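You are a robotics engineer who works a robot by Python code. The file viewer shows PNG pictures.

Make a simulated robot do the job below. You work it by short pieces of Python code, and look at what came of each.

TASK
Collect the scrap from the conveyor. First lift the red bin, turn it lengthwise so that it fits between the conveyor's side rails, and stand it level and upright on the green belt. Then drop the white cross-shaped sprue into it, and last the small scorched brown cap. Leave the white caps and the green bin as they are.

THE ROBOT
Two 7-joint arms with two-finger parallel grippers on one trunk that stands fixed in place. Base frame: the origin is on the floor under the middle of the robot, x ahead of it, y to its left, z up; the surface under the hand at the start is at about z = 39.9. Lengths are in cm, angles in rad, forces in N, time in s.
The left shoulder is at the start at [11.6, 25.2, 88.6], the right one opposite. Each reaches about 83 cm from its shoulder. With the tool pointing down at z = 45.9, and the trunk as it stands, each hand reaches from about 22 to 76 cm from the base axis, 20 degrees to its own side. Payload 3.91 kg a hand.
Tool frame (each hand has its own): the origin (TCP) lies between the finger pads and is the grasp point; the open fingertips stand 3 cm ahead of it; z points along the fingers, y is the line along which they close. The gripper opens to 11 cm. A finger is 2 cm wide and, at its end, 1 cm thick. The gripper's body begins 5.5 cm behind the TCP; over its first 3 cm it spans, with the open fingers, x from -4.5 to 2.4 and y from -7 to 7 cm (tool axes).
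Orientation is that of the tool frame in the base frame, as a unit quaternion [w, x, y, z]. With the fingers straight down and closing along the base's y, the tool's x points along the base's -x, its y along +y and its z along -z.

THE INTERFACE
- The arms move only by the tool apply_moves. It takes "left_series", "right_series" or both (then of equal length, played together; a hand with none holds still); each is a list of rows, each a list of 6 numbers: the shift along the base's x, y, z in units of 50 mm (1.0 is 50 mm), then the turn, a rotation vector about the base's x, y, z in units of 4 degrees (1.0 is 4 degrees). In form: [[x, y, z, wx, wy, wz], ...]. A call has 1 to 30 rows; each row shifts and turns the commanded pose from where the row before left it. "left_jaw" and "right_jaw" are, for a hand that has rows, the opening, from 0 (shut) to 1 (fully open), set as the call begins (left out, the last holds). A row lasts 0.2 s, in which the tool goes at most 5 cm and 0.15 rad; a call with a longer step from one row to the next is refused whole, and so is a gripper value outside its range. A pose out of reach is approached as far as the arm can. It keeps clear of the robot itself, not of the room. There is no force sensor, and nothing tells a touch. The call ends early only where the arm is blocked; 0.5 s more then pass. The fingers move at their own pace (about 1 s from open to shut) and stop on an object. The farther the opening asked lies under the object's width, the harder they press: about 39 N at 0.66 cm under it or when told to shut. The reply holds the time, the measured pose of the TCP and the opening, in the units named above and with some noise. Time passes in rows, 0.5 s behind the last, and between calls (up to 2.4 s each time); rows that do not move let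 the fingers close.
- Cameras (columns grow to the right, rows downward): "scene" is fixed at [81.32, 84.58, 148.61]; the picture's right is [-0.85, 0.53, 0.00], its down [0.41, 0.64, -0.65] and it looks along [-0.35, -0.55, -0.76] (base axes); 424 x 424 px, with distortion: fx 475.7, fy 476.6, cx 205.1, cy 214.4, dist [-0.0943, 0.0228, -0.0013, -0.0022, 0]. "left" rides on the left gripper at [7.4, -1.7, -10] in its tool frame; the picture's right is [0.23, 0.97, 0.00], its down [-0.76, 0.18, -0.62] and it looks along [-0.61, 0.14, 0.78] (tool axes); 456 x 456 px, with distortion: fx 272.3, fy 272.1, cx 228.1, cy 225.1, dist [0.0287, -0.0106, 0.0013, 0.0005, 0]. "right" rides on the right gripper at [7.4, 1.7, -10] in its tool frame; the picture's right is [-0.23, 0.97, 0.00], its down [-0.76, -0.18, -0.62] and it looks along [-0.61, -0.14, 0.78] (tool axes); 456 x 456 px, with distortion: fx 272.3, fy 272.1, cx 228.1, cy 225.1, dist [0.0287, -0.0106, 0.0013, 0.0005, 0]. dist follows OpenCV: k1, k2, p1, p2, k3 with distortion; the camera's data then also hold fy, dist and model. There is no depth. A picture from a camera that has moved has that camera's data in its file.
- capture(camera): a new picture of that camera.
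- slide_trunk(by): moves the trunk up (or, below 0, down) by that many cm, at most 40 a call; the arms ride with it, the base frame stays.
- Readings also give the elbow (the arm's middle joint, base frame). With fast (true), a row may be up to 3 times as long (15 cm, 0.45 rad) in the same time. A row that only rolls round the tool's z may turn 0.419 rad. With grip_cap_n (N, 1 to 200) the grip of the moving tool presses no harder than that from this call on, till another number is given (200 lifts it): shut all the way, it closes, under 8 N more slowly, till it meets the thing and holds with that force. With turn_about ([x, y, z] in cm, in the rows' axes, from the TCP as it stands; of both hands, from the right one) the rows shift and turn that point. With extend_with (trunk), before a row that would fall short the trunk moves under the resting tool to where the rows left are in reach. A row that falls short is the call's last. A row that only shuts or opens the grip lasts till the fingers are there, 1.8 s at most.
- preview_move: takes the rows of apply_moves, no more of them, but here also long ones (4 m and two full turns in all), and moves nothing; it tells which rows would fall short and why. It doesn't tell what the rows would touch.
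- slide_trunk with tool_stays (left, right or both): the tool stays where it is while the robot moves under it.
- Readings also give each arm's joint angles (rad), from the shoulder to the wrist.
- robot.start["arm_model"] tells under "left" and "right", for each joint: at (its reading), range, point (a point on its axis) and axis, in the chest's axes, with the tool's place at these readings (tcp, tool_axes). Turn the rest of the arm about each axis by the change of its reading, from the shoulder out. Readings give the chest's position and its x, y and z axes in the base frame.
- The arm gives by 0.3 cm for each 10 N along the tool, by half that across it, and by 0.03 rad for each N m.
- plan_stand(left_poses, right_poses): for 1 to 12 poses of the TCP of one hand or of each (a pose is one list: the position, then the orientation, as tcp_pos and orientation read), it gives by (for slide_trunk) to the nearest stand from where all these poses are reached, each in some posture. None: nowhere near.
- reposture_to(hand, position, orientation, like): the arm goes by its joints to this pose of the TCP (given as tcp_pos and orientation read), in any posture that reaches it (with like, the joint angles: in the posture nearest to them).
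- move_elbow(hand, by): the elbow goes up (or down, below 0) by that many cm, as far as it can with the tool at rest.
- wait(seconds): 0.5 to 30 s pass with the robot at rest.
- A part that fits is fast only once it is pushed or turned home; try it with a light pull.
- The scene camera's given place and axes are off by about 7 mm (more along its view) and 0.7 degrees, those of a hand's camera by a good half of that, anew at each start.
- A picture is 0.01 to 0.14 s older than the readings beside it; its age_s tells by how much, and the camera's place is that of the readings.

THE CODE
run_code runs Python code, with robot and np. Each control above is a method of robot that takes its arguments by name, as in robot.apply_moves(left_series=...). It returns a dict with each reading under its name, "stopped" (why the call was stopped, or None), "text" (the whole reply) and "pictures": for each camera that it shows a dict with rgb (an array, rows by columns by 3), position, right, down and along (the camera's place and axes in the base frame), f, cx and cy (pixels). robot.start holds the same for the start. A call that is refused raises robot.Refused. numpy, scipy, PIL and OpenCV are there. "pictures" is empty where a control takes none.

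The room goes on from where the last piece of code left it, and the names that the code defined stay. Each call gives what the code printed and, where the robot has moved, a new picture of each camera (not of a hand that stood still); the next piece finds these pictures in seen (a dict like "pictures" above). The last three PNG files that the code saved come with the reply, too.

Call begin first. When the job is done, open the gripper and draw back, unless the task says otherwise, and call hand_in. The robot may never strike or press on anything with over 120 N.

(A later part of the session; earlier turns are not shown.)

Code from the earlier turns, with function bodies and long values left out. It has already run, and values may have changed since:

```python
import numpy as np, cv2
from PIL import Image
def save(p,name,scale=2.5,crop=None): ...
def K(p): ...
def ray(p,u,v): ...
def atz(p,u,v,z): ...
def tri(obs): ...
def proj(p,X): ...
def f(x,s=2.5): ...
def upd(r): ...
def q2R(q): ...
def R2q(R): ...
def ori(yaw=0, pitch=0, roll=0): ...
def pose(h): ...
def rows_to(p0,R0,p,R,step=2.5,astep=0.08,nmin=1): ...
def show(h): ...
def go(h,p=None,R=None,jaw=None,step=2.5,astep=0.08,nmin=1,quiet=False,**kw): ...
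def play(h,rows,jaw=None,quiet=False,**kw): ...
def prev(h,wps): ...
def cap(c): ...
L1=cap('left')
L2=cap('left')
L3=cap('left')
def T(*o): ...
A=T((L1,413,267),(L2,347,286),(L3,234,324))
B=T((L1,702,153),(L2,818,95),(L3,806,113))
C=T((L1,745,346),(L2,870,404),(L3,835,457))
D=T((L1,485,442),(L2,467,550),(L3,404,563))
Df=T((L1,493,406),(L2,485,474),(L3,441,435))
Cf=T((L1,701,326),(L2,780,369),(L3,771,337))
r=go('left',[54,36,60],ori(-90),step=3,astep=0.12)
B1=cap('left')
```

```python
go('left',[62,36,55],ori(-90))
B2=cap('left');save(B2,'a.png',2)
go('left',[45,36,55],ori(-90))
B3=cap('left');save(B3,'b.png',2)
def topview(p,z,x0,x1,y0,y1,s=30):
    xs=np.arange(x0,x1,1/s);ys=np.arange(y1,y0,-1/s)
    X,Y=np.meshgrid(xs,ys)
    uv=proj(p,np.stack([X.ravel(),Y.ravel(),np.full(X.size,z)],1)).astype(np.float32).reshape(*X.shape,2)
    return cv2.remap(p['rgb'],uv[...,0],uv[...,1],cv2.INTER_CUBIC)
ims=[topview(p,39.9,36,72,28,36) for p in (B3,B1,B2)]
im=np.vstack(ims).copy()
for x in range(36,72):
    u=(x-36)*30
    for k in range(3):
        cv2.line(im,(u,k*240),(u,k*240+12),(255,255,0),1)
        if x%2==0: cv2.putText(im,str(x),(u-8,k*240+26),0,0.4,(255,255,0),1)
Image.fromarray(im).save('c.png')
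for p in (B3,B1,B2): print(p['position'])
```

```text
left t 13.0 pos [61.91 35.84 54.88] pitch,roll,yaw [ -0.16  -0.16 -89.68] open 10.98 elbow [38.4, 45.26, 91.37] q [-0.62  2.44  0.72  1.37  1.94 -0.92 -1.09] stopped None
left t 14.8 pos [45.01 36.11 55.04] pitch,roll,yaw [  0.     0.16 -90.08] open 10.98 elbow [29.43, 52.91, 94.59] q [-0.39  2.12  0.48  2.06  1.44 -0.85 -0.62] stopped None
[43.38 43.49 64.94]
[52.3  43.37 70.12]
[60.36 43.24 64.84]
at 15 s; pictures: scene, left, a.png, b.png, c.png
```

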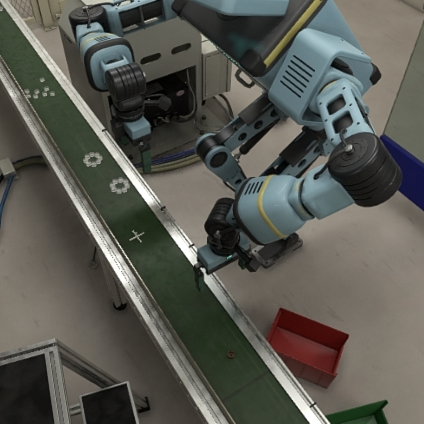

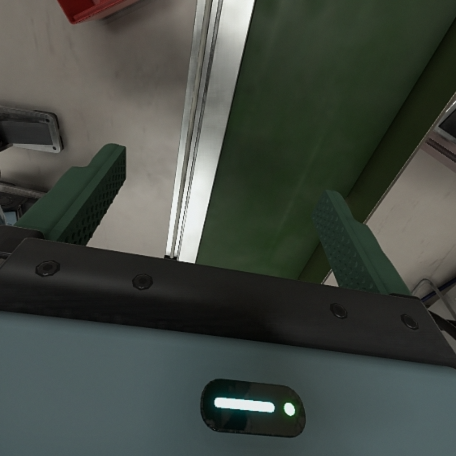

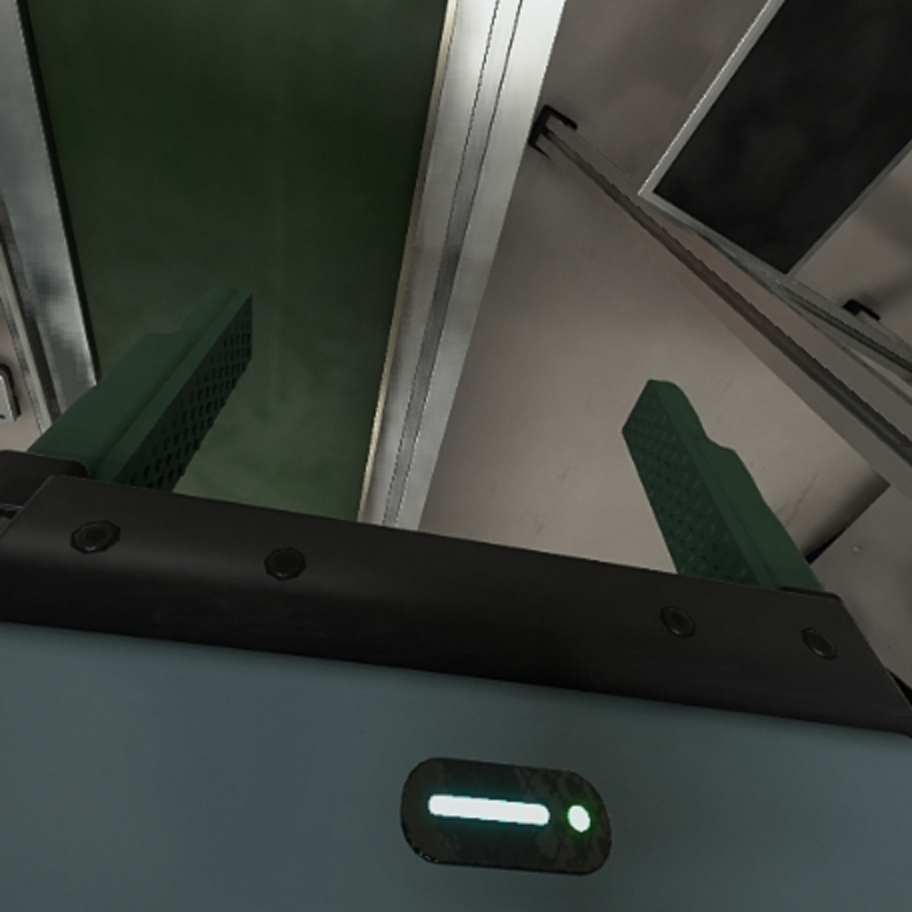

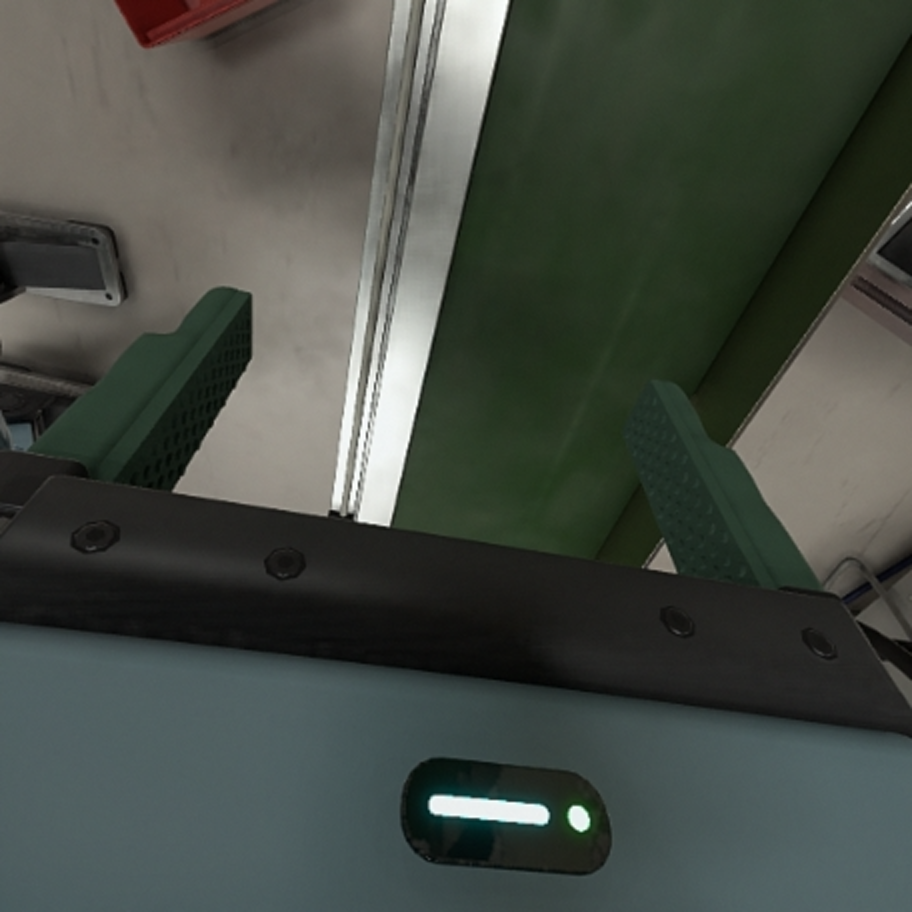

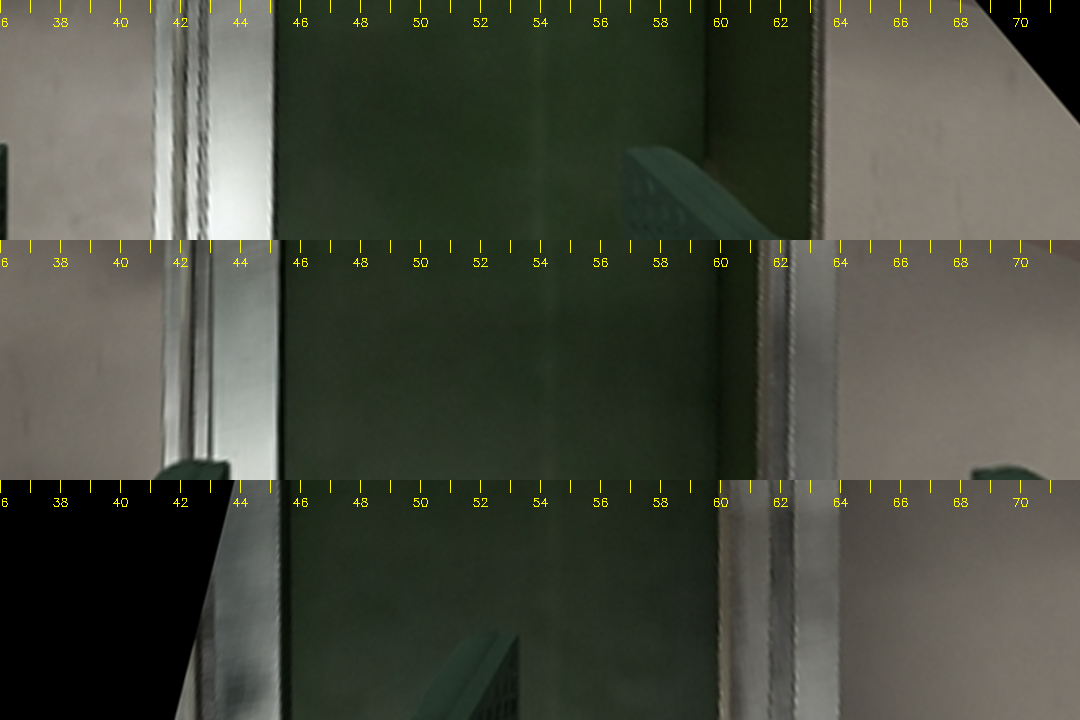

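```python
ang=np.radians(122.4); ub=np.array([np.cos(ang),np.sin(ang),0]); nb=np.array([np.sin(ang),-np.cos(ang),0])
print([ (round(X@ub,2),round(X@nb,2)) for X in (A,B,C,D)])
def atplane(p,u,v,n,c):
    o,d=ray(p,u,v); return o+d*(c-o@n)/(d@n)
c0=(A@nb+B@nb)/2
for u,v in [(276,295),(343,215),(399,250),(440,178),(533,200),(547,133),(683,143),(662,88)]:
    X=atplane(L3,f(u),f(v),nb,c0);print(round(X@ub-A@ub,2),round(X[2],2))
G=(A+B)/2-0.6*ub+0.15*nb;G[2]=9
RG=ori(-57.6)
print(G)
def ps(p,R): return [float(x) for x in list(p)+R2q(R)]
print(robot.plan_stand(left_poses=[ps(G,RG),ps([G[0],G[1],60],RG),ps([45.6,27,49],ori(-90)),ps([45.6,27,62],ori(-90))]))
save(L3,'a.png',4.5,(85,15,345,240))
```

```text
[(np.float64(19.47), np.float64(36.42)), (np.float64(42.47), np.float64(36.52)), (np.float64(42.32), np.float64(50.83)), (np.float64(19.36), np.float64(50.93))]
1.35 10.04
1.5 -0.56
7.39 10.28
7.45 -0.04
13.27 10.47
13.34 -0.36
19.12 10.62
19.16 0.15
[14.65 45.27  9.  ]
{'stopped': None, 'text': 'by: None', 'by': None, 'pictures': {}}
at 15 s; pictures: scene, a.png
```

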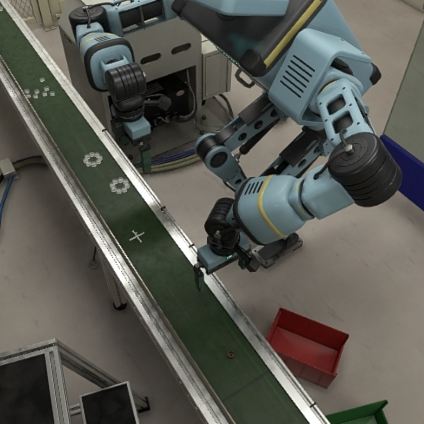

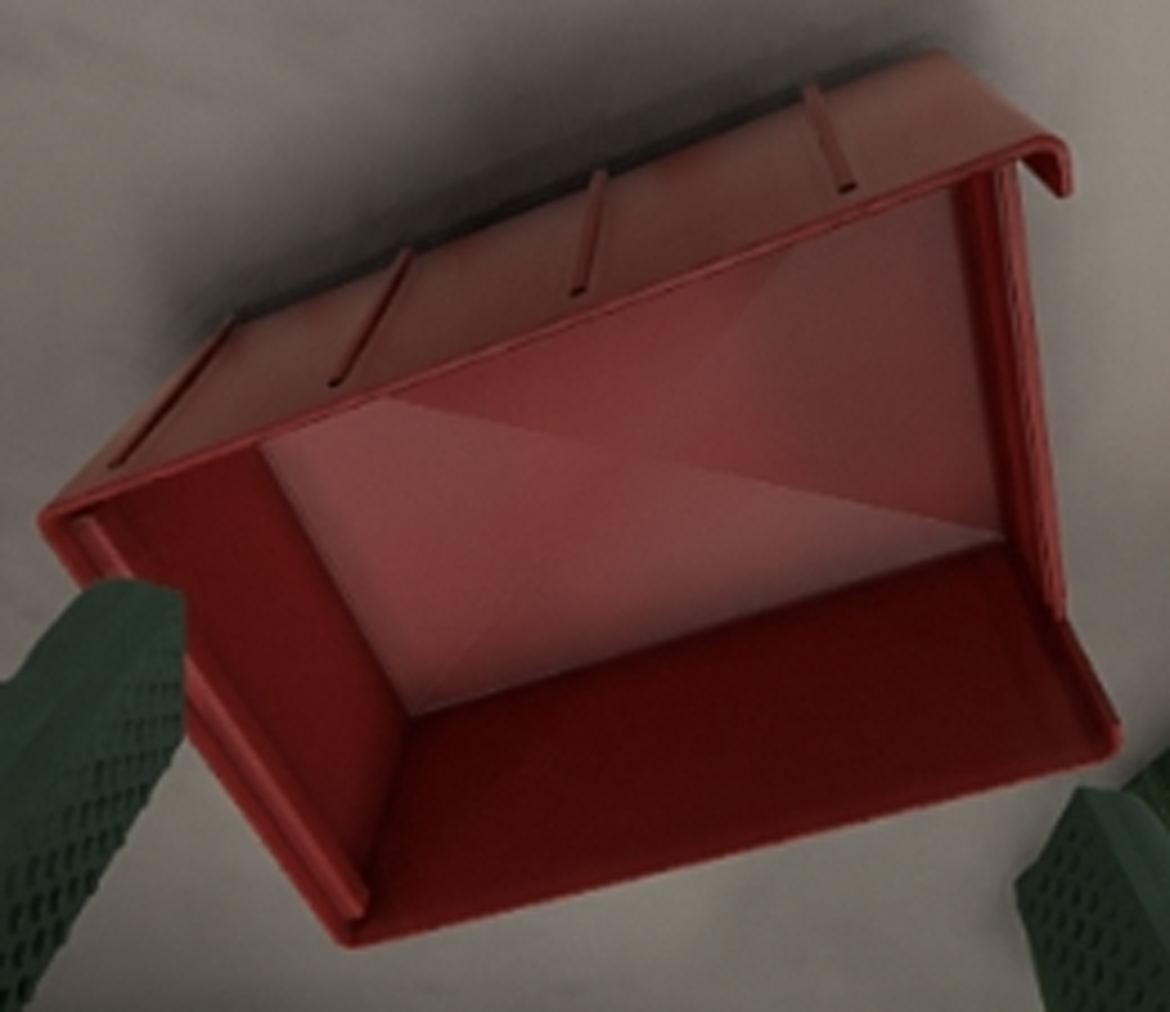

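```python
G=A+10.5*ub; G=G+nb*(36.6-G@nb); G[2]=9; print(G)
for nm,pp in [('G',[ps(G,RG)]),('G20',[ps([G[0],G[1],22],RG)]),('G60',[ps([G[0],G[1],60],RG)]),('G+25,45,56',[ps(G,RG),ps([24,45,56],RG)]),('place',[ps([45.6,27,49],ori(-90)),ps([45.6,27,60],ori(-90))]),('all',[ps(G,RG),ps([45.6,27,49],ori(-90)),ps([45.6,27,58],ori(-90))])]:
    print(nm,robot.plan_stand(left_poses=pp)['text'])
prev('left',[([24,45,55],RG),([G[0],G[1],30],RG),([G[0],G[1],20],RG),(G,RG)])
```

```text
[14.84 44.92  9.  ]
G by: -10.0
G20 by: 0.0
G60 by: 10.0
G+25,45,56 by: None
place by: 0.0
all by: -10.0
every row is in reach
at 15 s; pictures: scene
```

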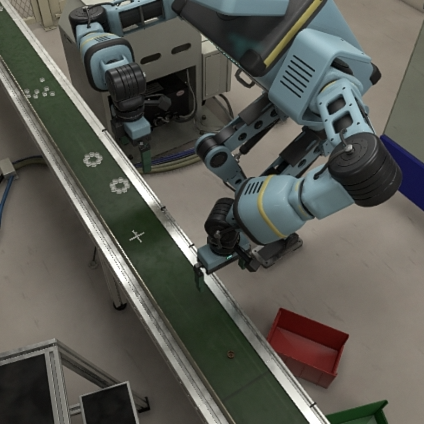

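```python
go('left',[25,45,55],RG,step=3)
go('left',[G[0],G[1],34],RG,step=3,jaw=0.5)
r=upd(robot.slide_trunk(by=-10));print(r['text'])
go('left',[G[0],G[1],22],RG)
L4=cap('left');save(L4,'a.png')
```

```text
left t 16.9 pos [24.92 45.21 55.17] pitch,roll,yaw [  0.11   0.2  -57.74] open 10.98 elbow [-4.54, 52.53, 78.5] q [-0.41  0.9   0.75  2.44  1.03 -1.48 -0.67] stopped None
left t 19.0 pos [14.95 44.59 33.88] pitch,roll,yaw [  0.16   0.05 -57.74] open 5.55 elbow [-8.44, 46.31, 72.85] q [-0.29  0.68  0.16  1.96  0.59 -0.95 -0.85] stopped None
t: 20.8
left_tcp_pos: [14.9, 44.62, 23.89]
left_orientation: [-0.001, 0.483, 0.876, -0.004]
left_opening: 5.55
left_joint angles: [-0.353, 0.953, 0.019, 1.99, 0.532, -0.73, -0.513]
left_elbow: [-1.82, 52.51, 67.55]
right_tcp_pos: [49.43, 3.27, 60.76]
right_orientation: [-0.001, 0.0, 1.0, -0.001]
right_opening: 11.01
right_joint angles: [2.257, 0.143, -1.372, 1.785, -1.665, 1.773, -1.52]
right_elbow: [47.94, -27.05, 73.62]
trunk travel left (down, up): [-5.0, 46.4]
chest position: [13.4, -0.04, 79.16]
chest axes: [[0.6803, 0.0, -0.7329], [0.0, 1.0, 0.0], [0.7329, 0.0, 0.6803]]
left t 21.4 pos [14.89 44.95 21.84] pitch,roll,yaw [  0.    0.  -57.8] open 5.55 elbow [-1.73, 51.72, 65.8] q [-0.28  0.93 -0.04  1.91  0.52 -0.7  -0.54] stopped None
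at 21 s; pictures: scene, right, left, a.png
```

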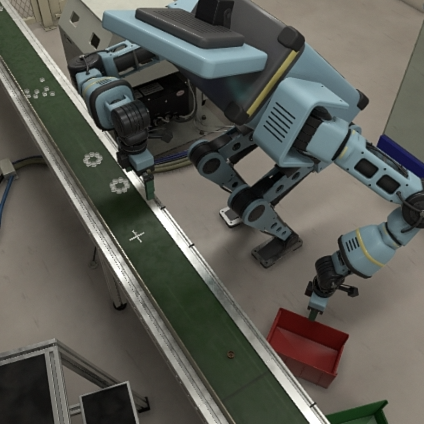

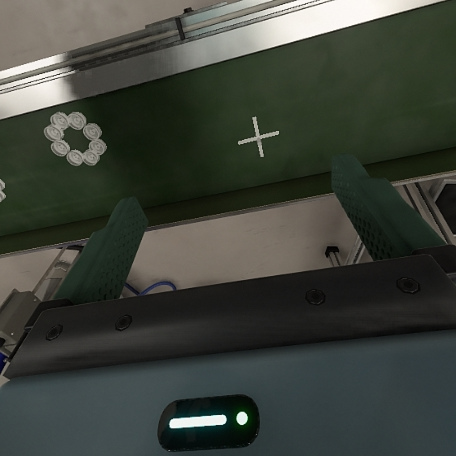

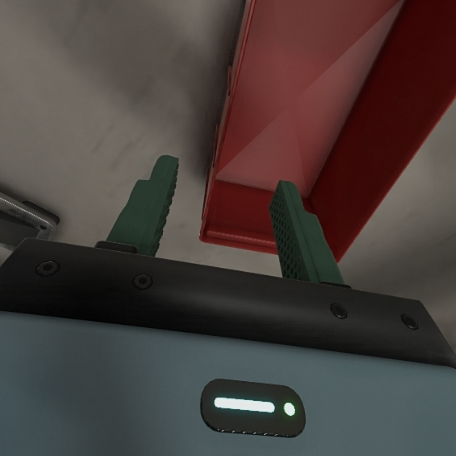

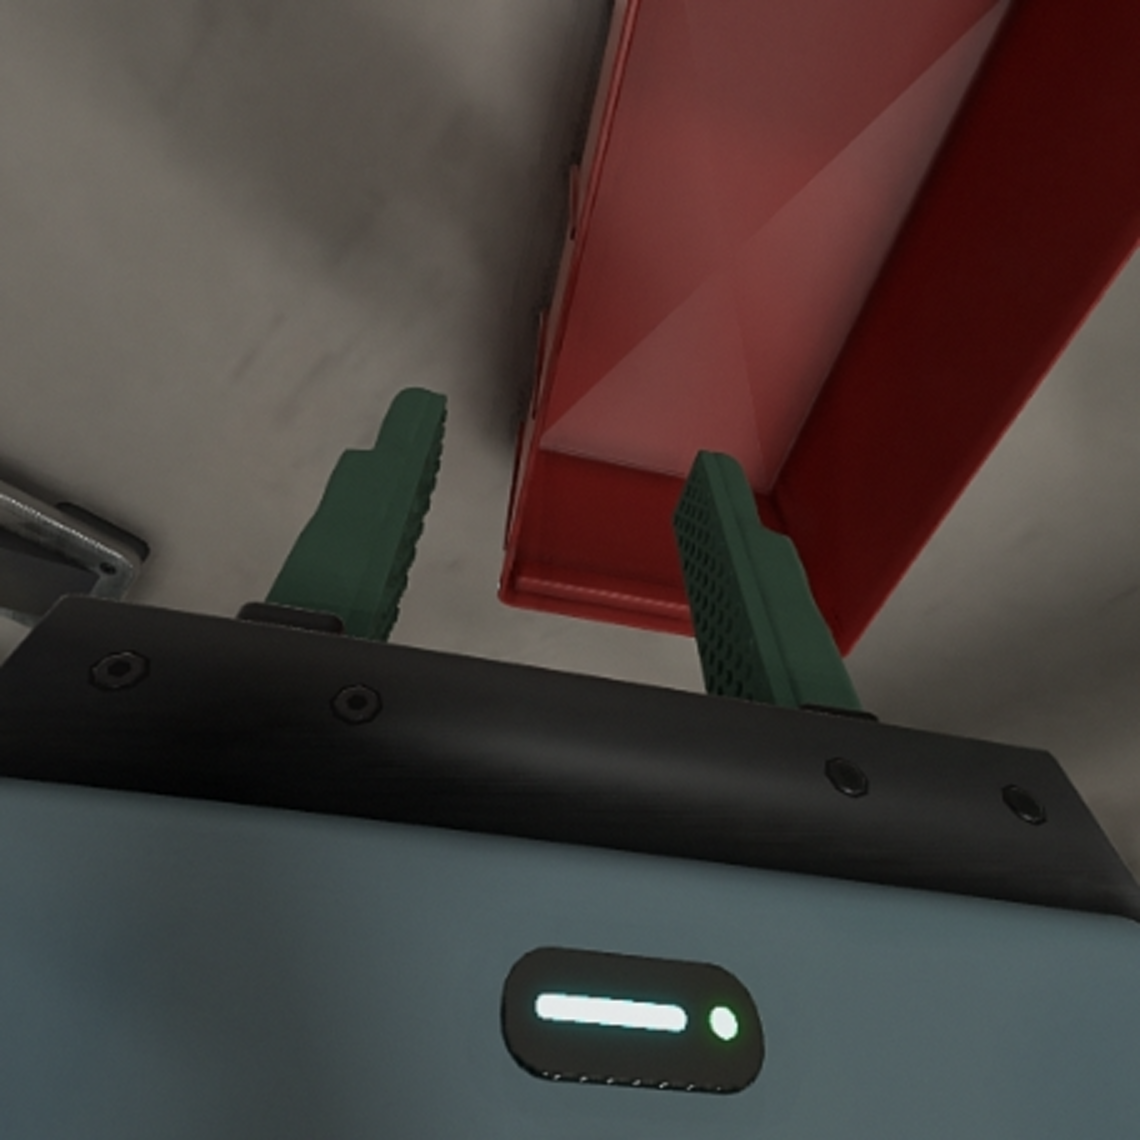

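```python
for u,v in [(633,0),(575,268),(503,595),(1139,240),(850,652)]:
    X=atz(L4,f(u),f(v),12.0);print(round(X@ub,2),round(X@nb,2))
print('tcp',pose('left')[0]@ub,pose('left')[0]@nb)
# fingertips in tool frame
def totool(h,X):
    p,R=pose(h);return R.inv().apply(X-p)
p,R=pose('left');zt=R.apply([0,0,1])
for u,v in [(446,396),(702,451),(674,518)]:
    print(totool('left',atplane(L4,f(u),f(v),zt,p@zt+3)))
R1=cap('right')
go('left',[G[0],G[1],14],RG,step=2)
L5=cap('left');save(L5,'a.png',2)
```

```text
37.97 36.26
32.18 36.29
19.86 36.3
36.16 50.86
19.97 50.83
tcp 29.97407927407831 36.65745724503091
[ 0.98 -2.84  3.  ]
[0.96 2.7  3.  ]
[-0.85  2.67  3.  ]
left t 22.6 pos [14.84 44.92 14.01] pitch,roll,yaw [  0.     0.   -57.39] open 5.55 elbow [-0.45, 48.72, 59.66] q [ 0.    0.81 -0.25  1.61  0.53 -0.62 -0.65] stopped None
at 23 s; pictures: scene, left, a.png
```

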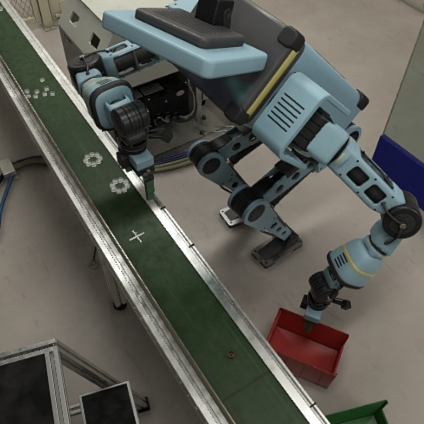

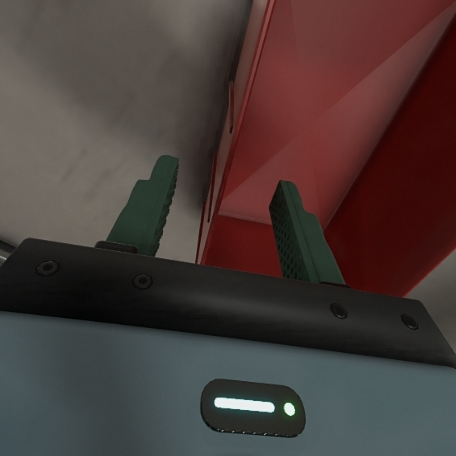

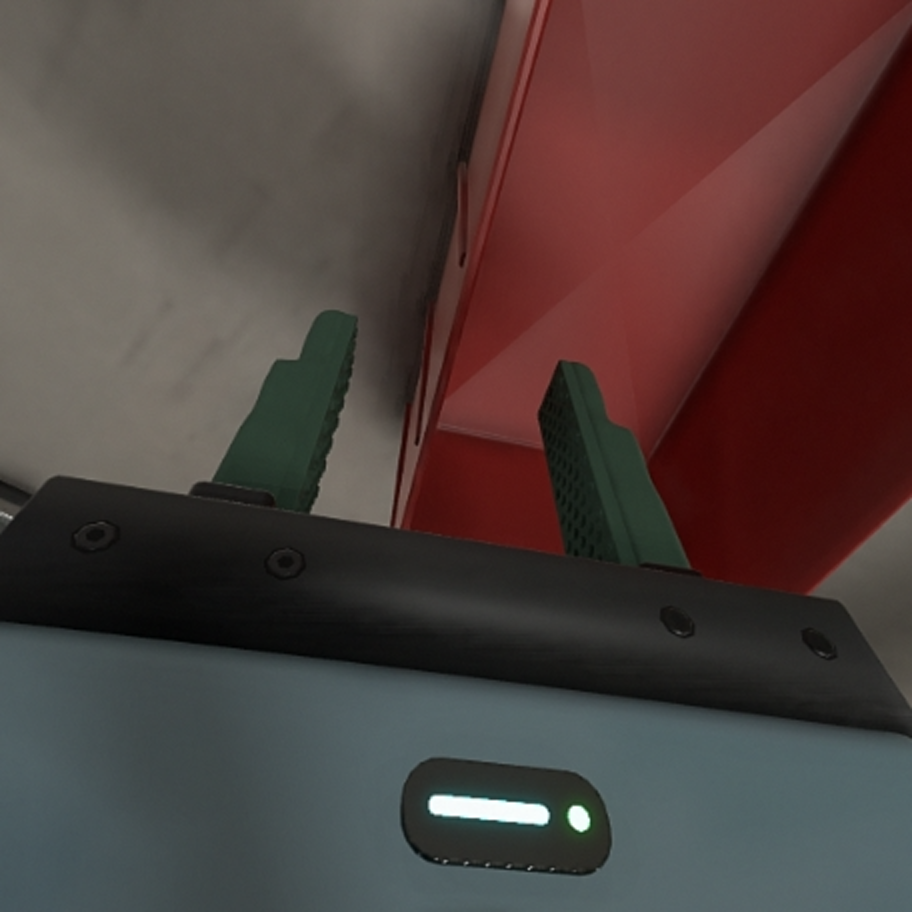

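```python
G=G+nb*(36.42-G@nb)
go('left',G,RG,step=1.5)
go('left',G,RG,jaw=0.15,nmin=3)
L6=cap('left');save(L6,'a.png',2)
play('left',[[0]*6]*4,jaw=0)
L7=cap('left');save(L7,'b.png',2)
```

```text
left t 23.7 pos [14.79 44.88  9.17] pitch,roll,yaw [  0.1   -0.06 -57.39] open 5.55 elbow [1.38, 46.58, 55.98] q [ 0.16  0.73 -0.36  1.37  0.57 -0.53 -0.75] stopped None
left t 24.5 pos [14.69 44.77  8.87] pitch,roll,yaw [  0.16   0.04 -57.9 ] open 1.63 elbow [1.44, 46.53, 55.6] q [ 0.17  0.73 -0.37  1.36  0.57 -0.53 -0.76] stopped None
left t 25.7 pos [14.56 44.82  9.05] pitch,roll,yaw [ -0.06   1.08 -57.8 ] open 0.25 elbow [1.13, 46.3, 55.99] q [ 0.16  0.72 -0.35  1.37  0.54 -0.52 -0.74] stopped None
at 26 s; pictures: scene, left, a.png, b.png
```

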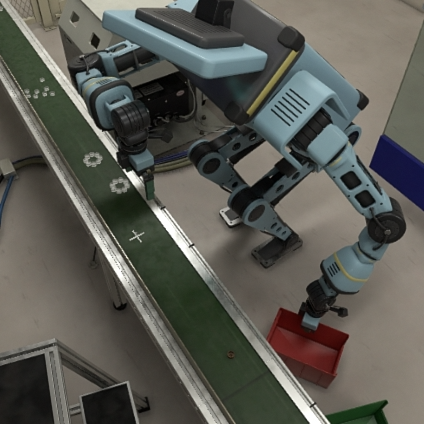

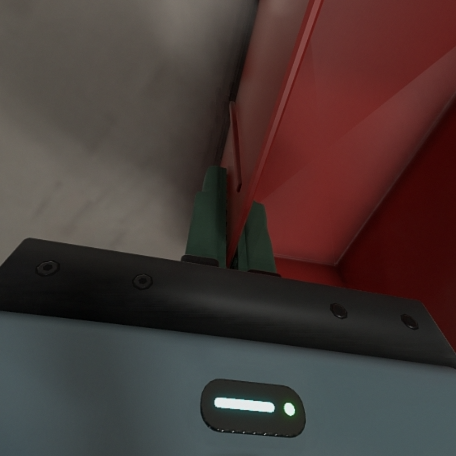

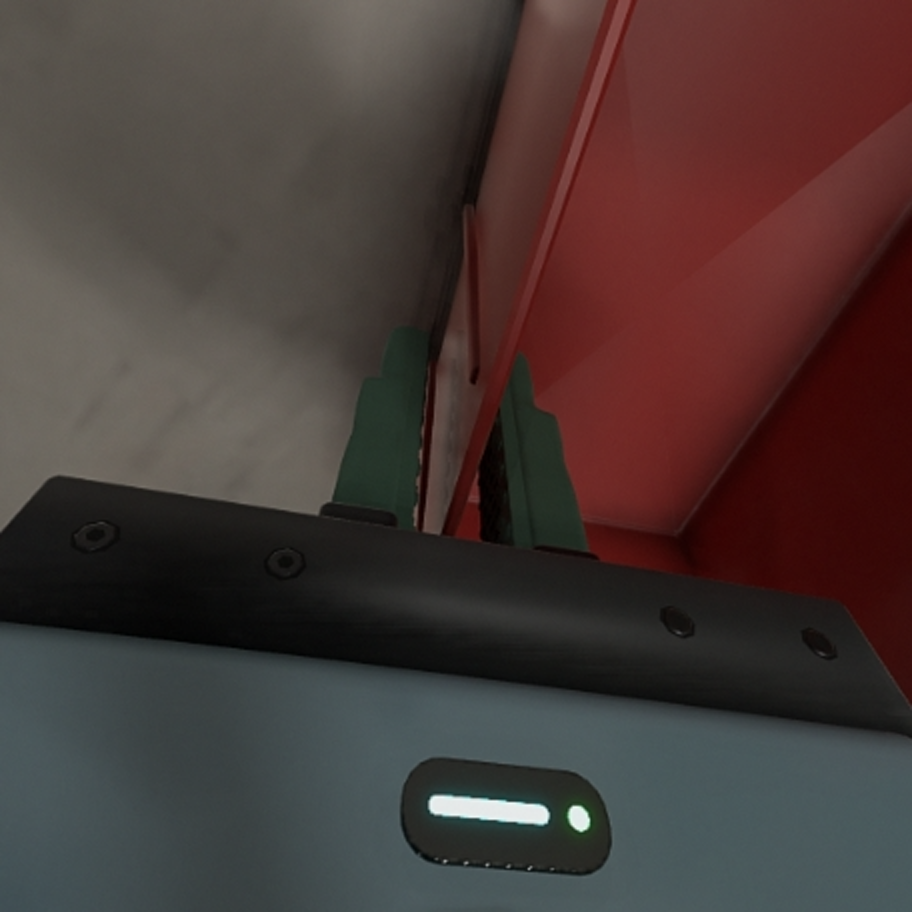

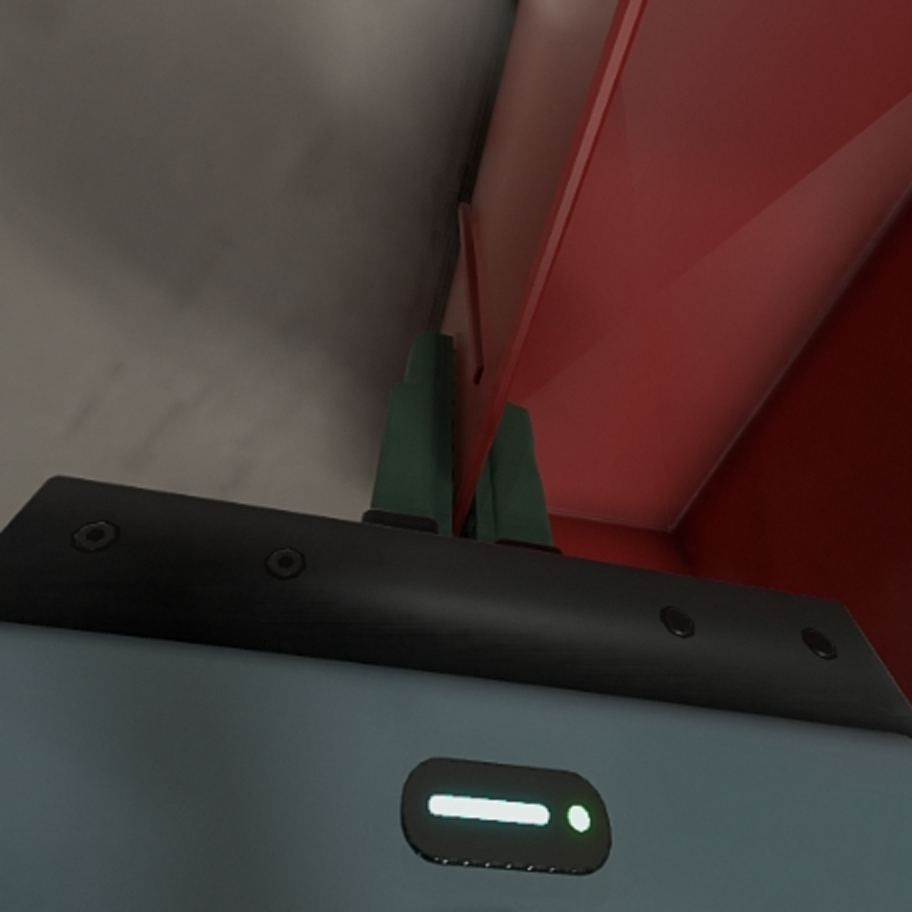

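```python
pg,Rg=pose('left')
play('left',[[0,0,0.15,0,0,0]]*4+[[0,0,0.3,0,0,0]]*5)
L8=cap('left');save(L8,'a.png',2)
Image.fromarray(cv2.resize(cv2.addWeighted(L7['rgb'],.5,L8['rgb'],.5,0),None,fx=2,fy=2,interpolation=cv2.INTER_CUBIC)).save('b.png')
```

```text
left t 28.0 pos [14.55 44.76 19.31] pitch,roll,yaw [ -0.06  -0.1  -57.74] open 0.25 elbow [-1.01, 51.24, 64.15] q [-0.18  0.91 -0.14  1.82  0.51 -0.67 -0.55] stopped None
at 28 s; pictures: scene, left, a.png, b.png
```

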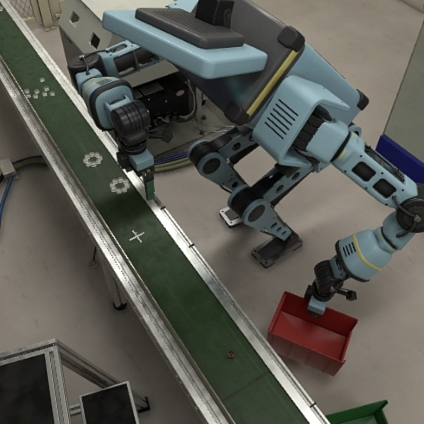

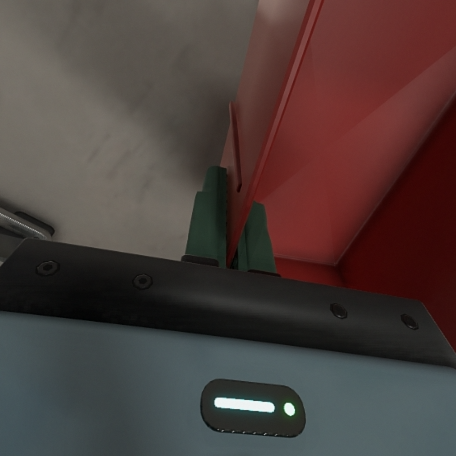

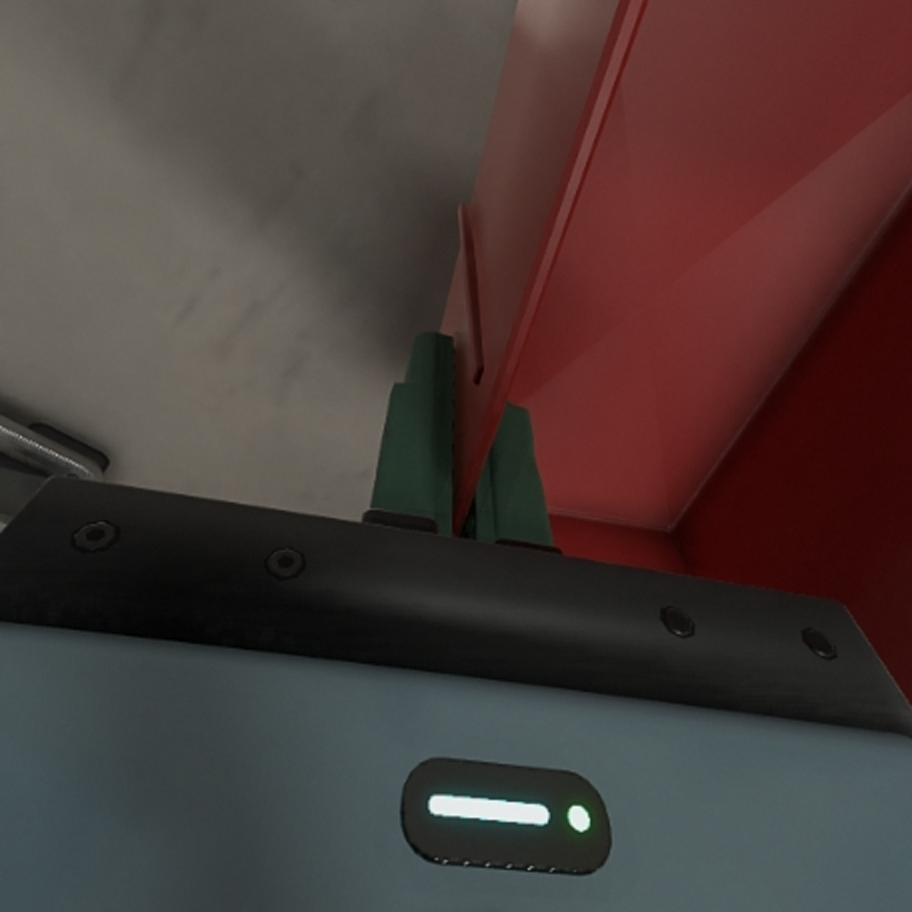

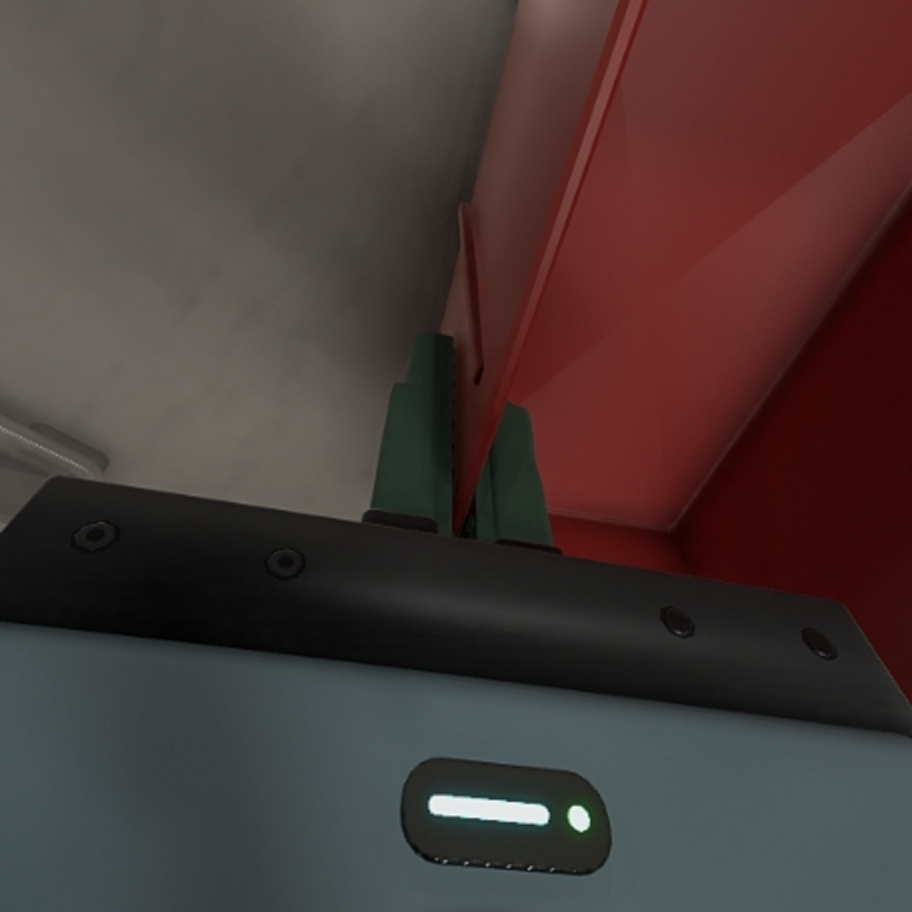

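```python
r=upd(robot.slide_trunk(by=12));show('left');show('right')
prev('left',[([21,46,45],ori(-75)),([22,46,58],ori(-90)),([45.5,27,58],ori(-90)),([45.5,27,48.5],ori(-90))])
```

```text
left t 30.0 pos [14.62 44.82 31.38] pitch,roll,yaw [ -0.3    0.17 -57.74] open 0.25 elbow [0.17, 53.34, 76.57] q [-0.08  1.04 -0.38  1.78  0.51 -0.65 -0.37] stopped None
right t 30.0 pos [49.31  3.32 72.59] pitch,roll,yaw [ 0.   -0.11 -0.  ] open 11.01 elbow [44.02, -27.03, 86.82] q [ 2.15  0.14 -1.41  1.66 -1.69  1.73 -1.64] stopped None
every row is in reach
at 30 s; pictures: scene, right, left
```

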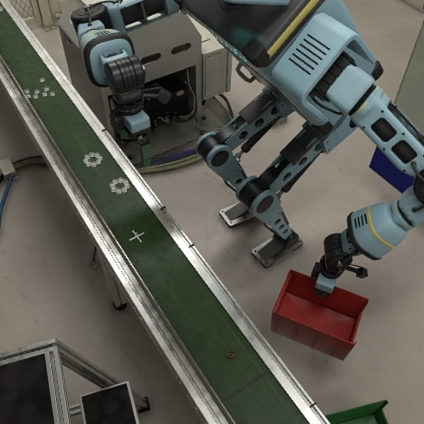

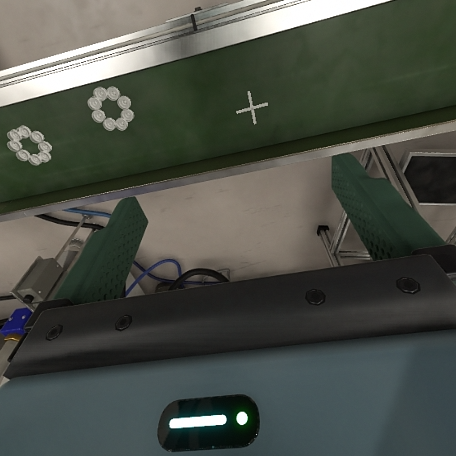

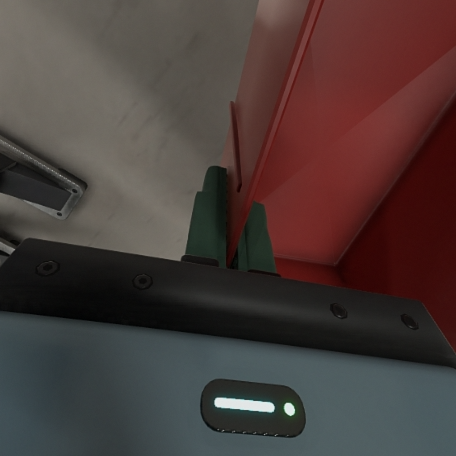

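```python
go('left',[19,47,44],ori(-80),step=2,astep=0.06)
go('left',[22,48,58],ori(-90),step=2,astep=0.06)
save(cap('scene'),'a.png',2)
```

```text
left t 31.9 pos [18.98 46.93 44.05] pitch,roll,yaw [  0.31   0.19 -80.02] open 0.25 elbow [17.62, 58.25, 91.86] q [-0.33  1.79 -0.4   2.13  0.27 -0.47  0.14] stopped None
left t 34.0 pos [21.83 48.03 58.08] pitch,roll,yaw [ -0.08   0.08 -89.6 ] open 0.25 elbow [22.77, 51.55, 107.57] q [ 0.19  2.29 -0.88  2.4   0.12 -0.22  0.32] stopped None
at 34 s; pictures: scene, left, a.png
```

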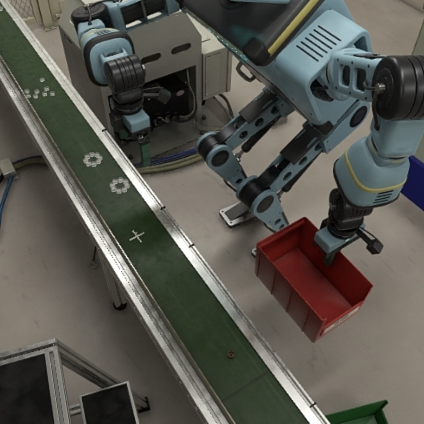

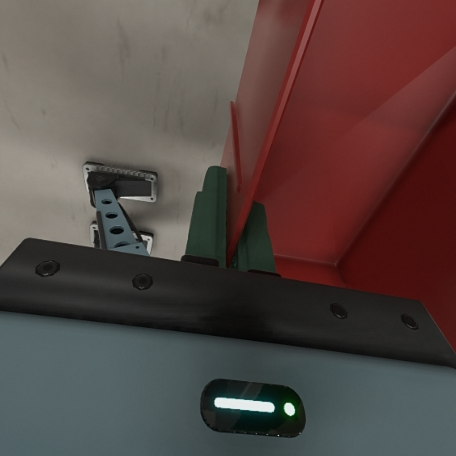

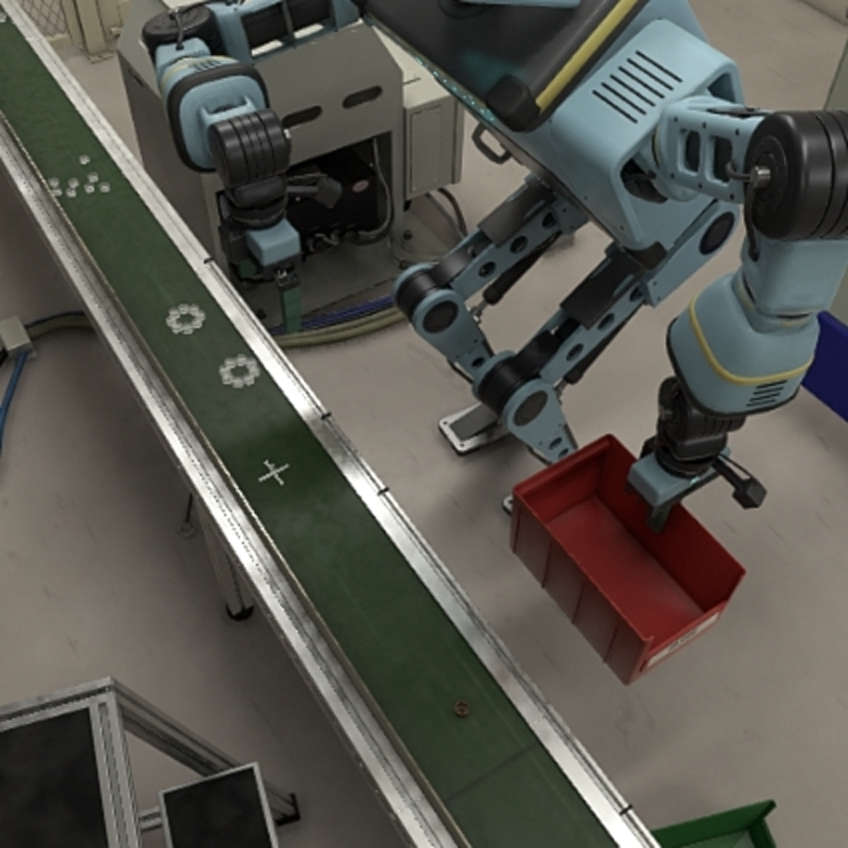

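```python
prev('right',[([54,-4,64],ori(90))])
go('right',[54,-4,66],ori(90),astep=0.12)
go('left',[45.5,26,58],ori(-90),step=2)
R2=cap('right');save(R2,'a.png')
```

```text
right hand would fall short: row 4 (row 4: joint 7 at its end (1 is at the shoulder); short by 2.6 cm and 0.332 rad; another posture of the arm reaches the last pose; with extend_with the robot looks for a place from which the rows are in reach)
right t 36.8 pos [52.85 -2.48 67.43] pitch,roll,yaw [ 0.12  0.23 70.62] open 11.01 elbow [43.75, -31.58, 90.49] q [ 2.29  0.28 -1.71  1.64 -1.57  1.43 -3.01] stopped None
left t 41.4 pos [45.54 26.25 57.89] pitch,roll,yaw [ -0.08  -0.24 -90.  ] open 0.25 elbow [37.0, 44.21, 100.47] q [-0.41  2.49  0.48  2.09  1.52 -0.7  -0.31] stopped None
at 41 s; pictures: scene, right, left, a.png
```

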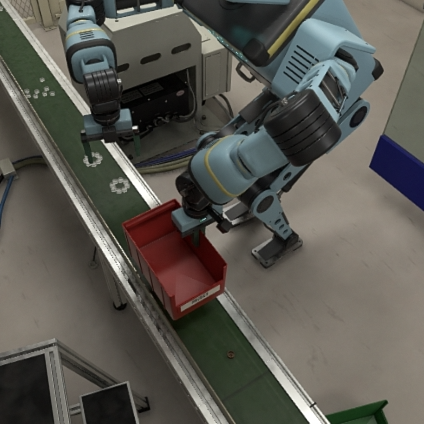

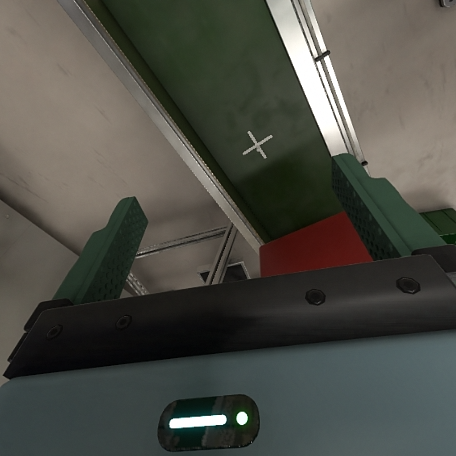

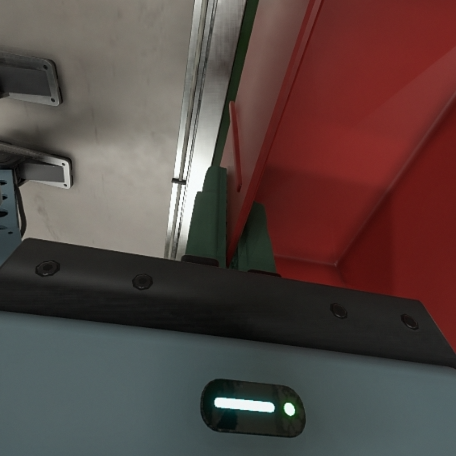

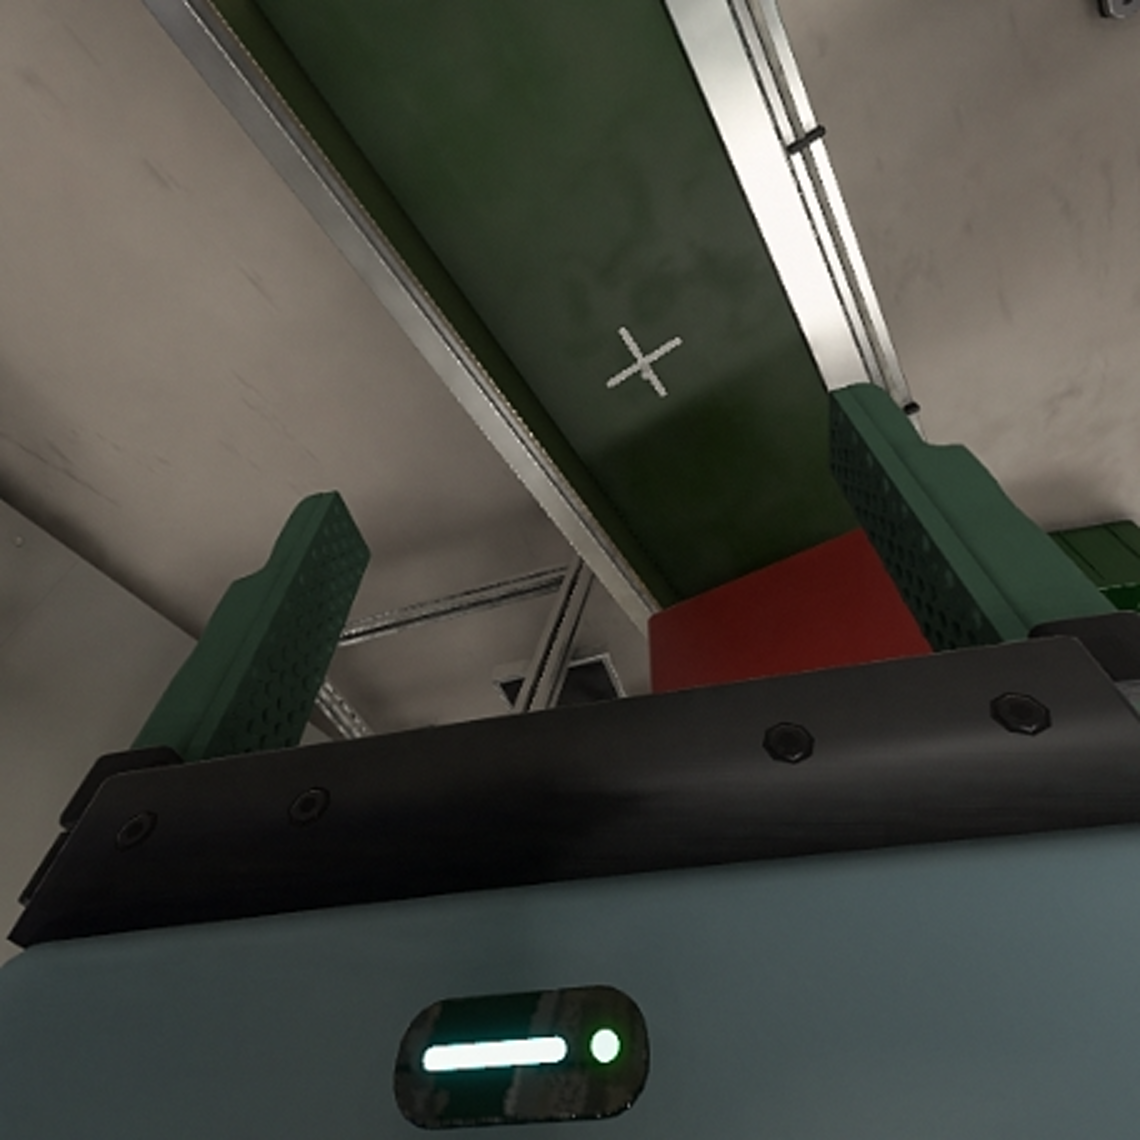

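```python
CAM={'left':np.array([7.4,-1.7,-10]),'right':np.array([7.4,1.7,-10])}
Rr=ori(62,-15); pr=np.array([58.5,-7,61])-Rr.apply(CAM['right']);print(pr)
prev('right',[(pr,Rr)])
```

```text
[64.57  0.8  53.26]
right hand would fall short: row 1, 2 (row 1: joint 7 at its end (1 is at the shoulder); short by 8.9 cm and 0.14 rad; another posture of the arm reaches the last pose; with extend_with the robot looks for a place from which the rows are in reach)
at 41 s; pictures: scene
```

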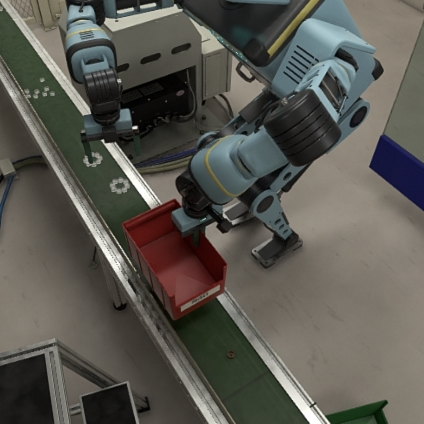

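```python
for yw,pt,rl in [(50,-10,0),(45,-5,10),(40,0,15),(55,0,0)]:
    Rr=ori(yw,pt,rl); pr=np.array([58,-5,63])-Rr.apply(CAM['right']);print(yw,pt,rl,pr)
    prev('right',[(pose('right')[0],ori(yw)),(pr,Rr)])
```

```text
50 -10 0 [65.1   0.82 54.44]
right hand would fall short: row 3 (row 3: joint 7 at its end (1 is at the shoulder); short by 1.5 cm and 0.017 rad; another posture of the arm reaches the last pose; with extend_with the robot looks for a place from which the rows are in reach)
45 -5 10 [63.87  0.79 53.53]
right hand would fall short: row 3 (row 3: joint 7 at its end (1 is at the shoulder); short by 3.0 cm and 0.035 rad; another posture of the arm reaches the last pose; with extend_with the robot looks for a place from which the rows are in reach)
40 0 15 [63.06  0.48 52.9 ]
right hand would fall short: row 4 (row 4: joint 7 at its end (1 is at the shoulder); short by 2.6 cm and 0.035 rad; another posture of the arm reaches the last pose; with extend_with the robot looks for a place from which the rows are in reach)
55 0 0 [63.64  0.09 53.  ]
right hand would fall short: row 3 (row 3: joint 7 at its end (1 is at the shoulder); short by 5.9 cm and 0.0 rad; another posture of the arm reaches the last pose; with extend_with the robot looks for a place from which the rows are in reach)
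at 41 s; pictures: scene
```

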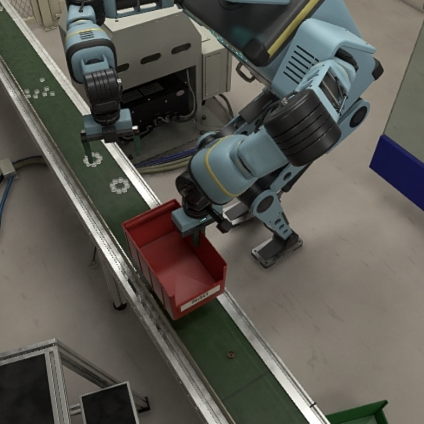

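```python
Rr=ori(45,-8,8); pr=np.array([55,-3,65])-Rr.apply(CAM['right']);print(pr)
go('right',None,ori(45),astep=0.12,jaw=0)
go('right',pr,Rr)
go('left',[45.3,26,55],ori(-90),step=1.5)
R3=cap('right');save(R3,'a.png')
```

```text
[61.48  2.85 55.98]
right t 42.7 pos [52.98 -2.43 67.55] pitch,roll,yaw [ 0.03 -0.36 45.18] open 0.02 elbow [43.94, -31.68, 90.71] q [ 2.28  0.28 -1.7   1.65 -1.58  1.44 -2.56] stopped None
right t 44.6 pos [61.3   2.76 55.76] pitch,roll,yaw [-7.98  8.15 44.98] open 0.02 elbow [42.99, -24.86, 82.19] q [ 2.02  0.08 -1.68  1.06 -1.62  1.17 -2.93] stopped None
left t 45.4 pos [45.25 25.83 55.08] pitch,roll,yaw [ -0.16   0.   -90.08] open 0.25 elbow [37.17, 45.34, 96.39] q [-0.56  2.44  0.58  2.05  1.4  -0.76 -0.27] stopped None
at 45 s; pictures: scene, right, left, a.png
```

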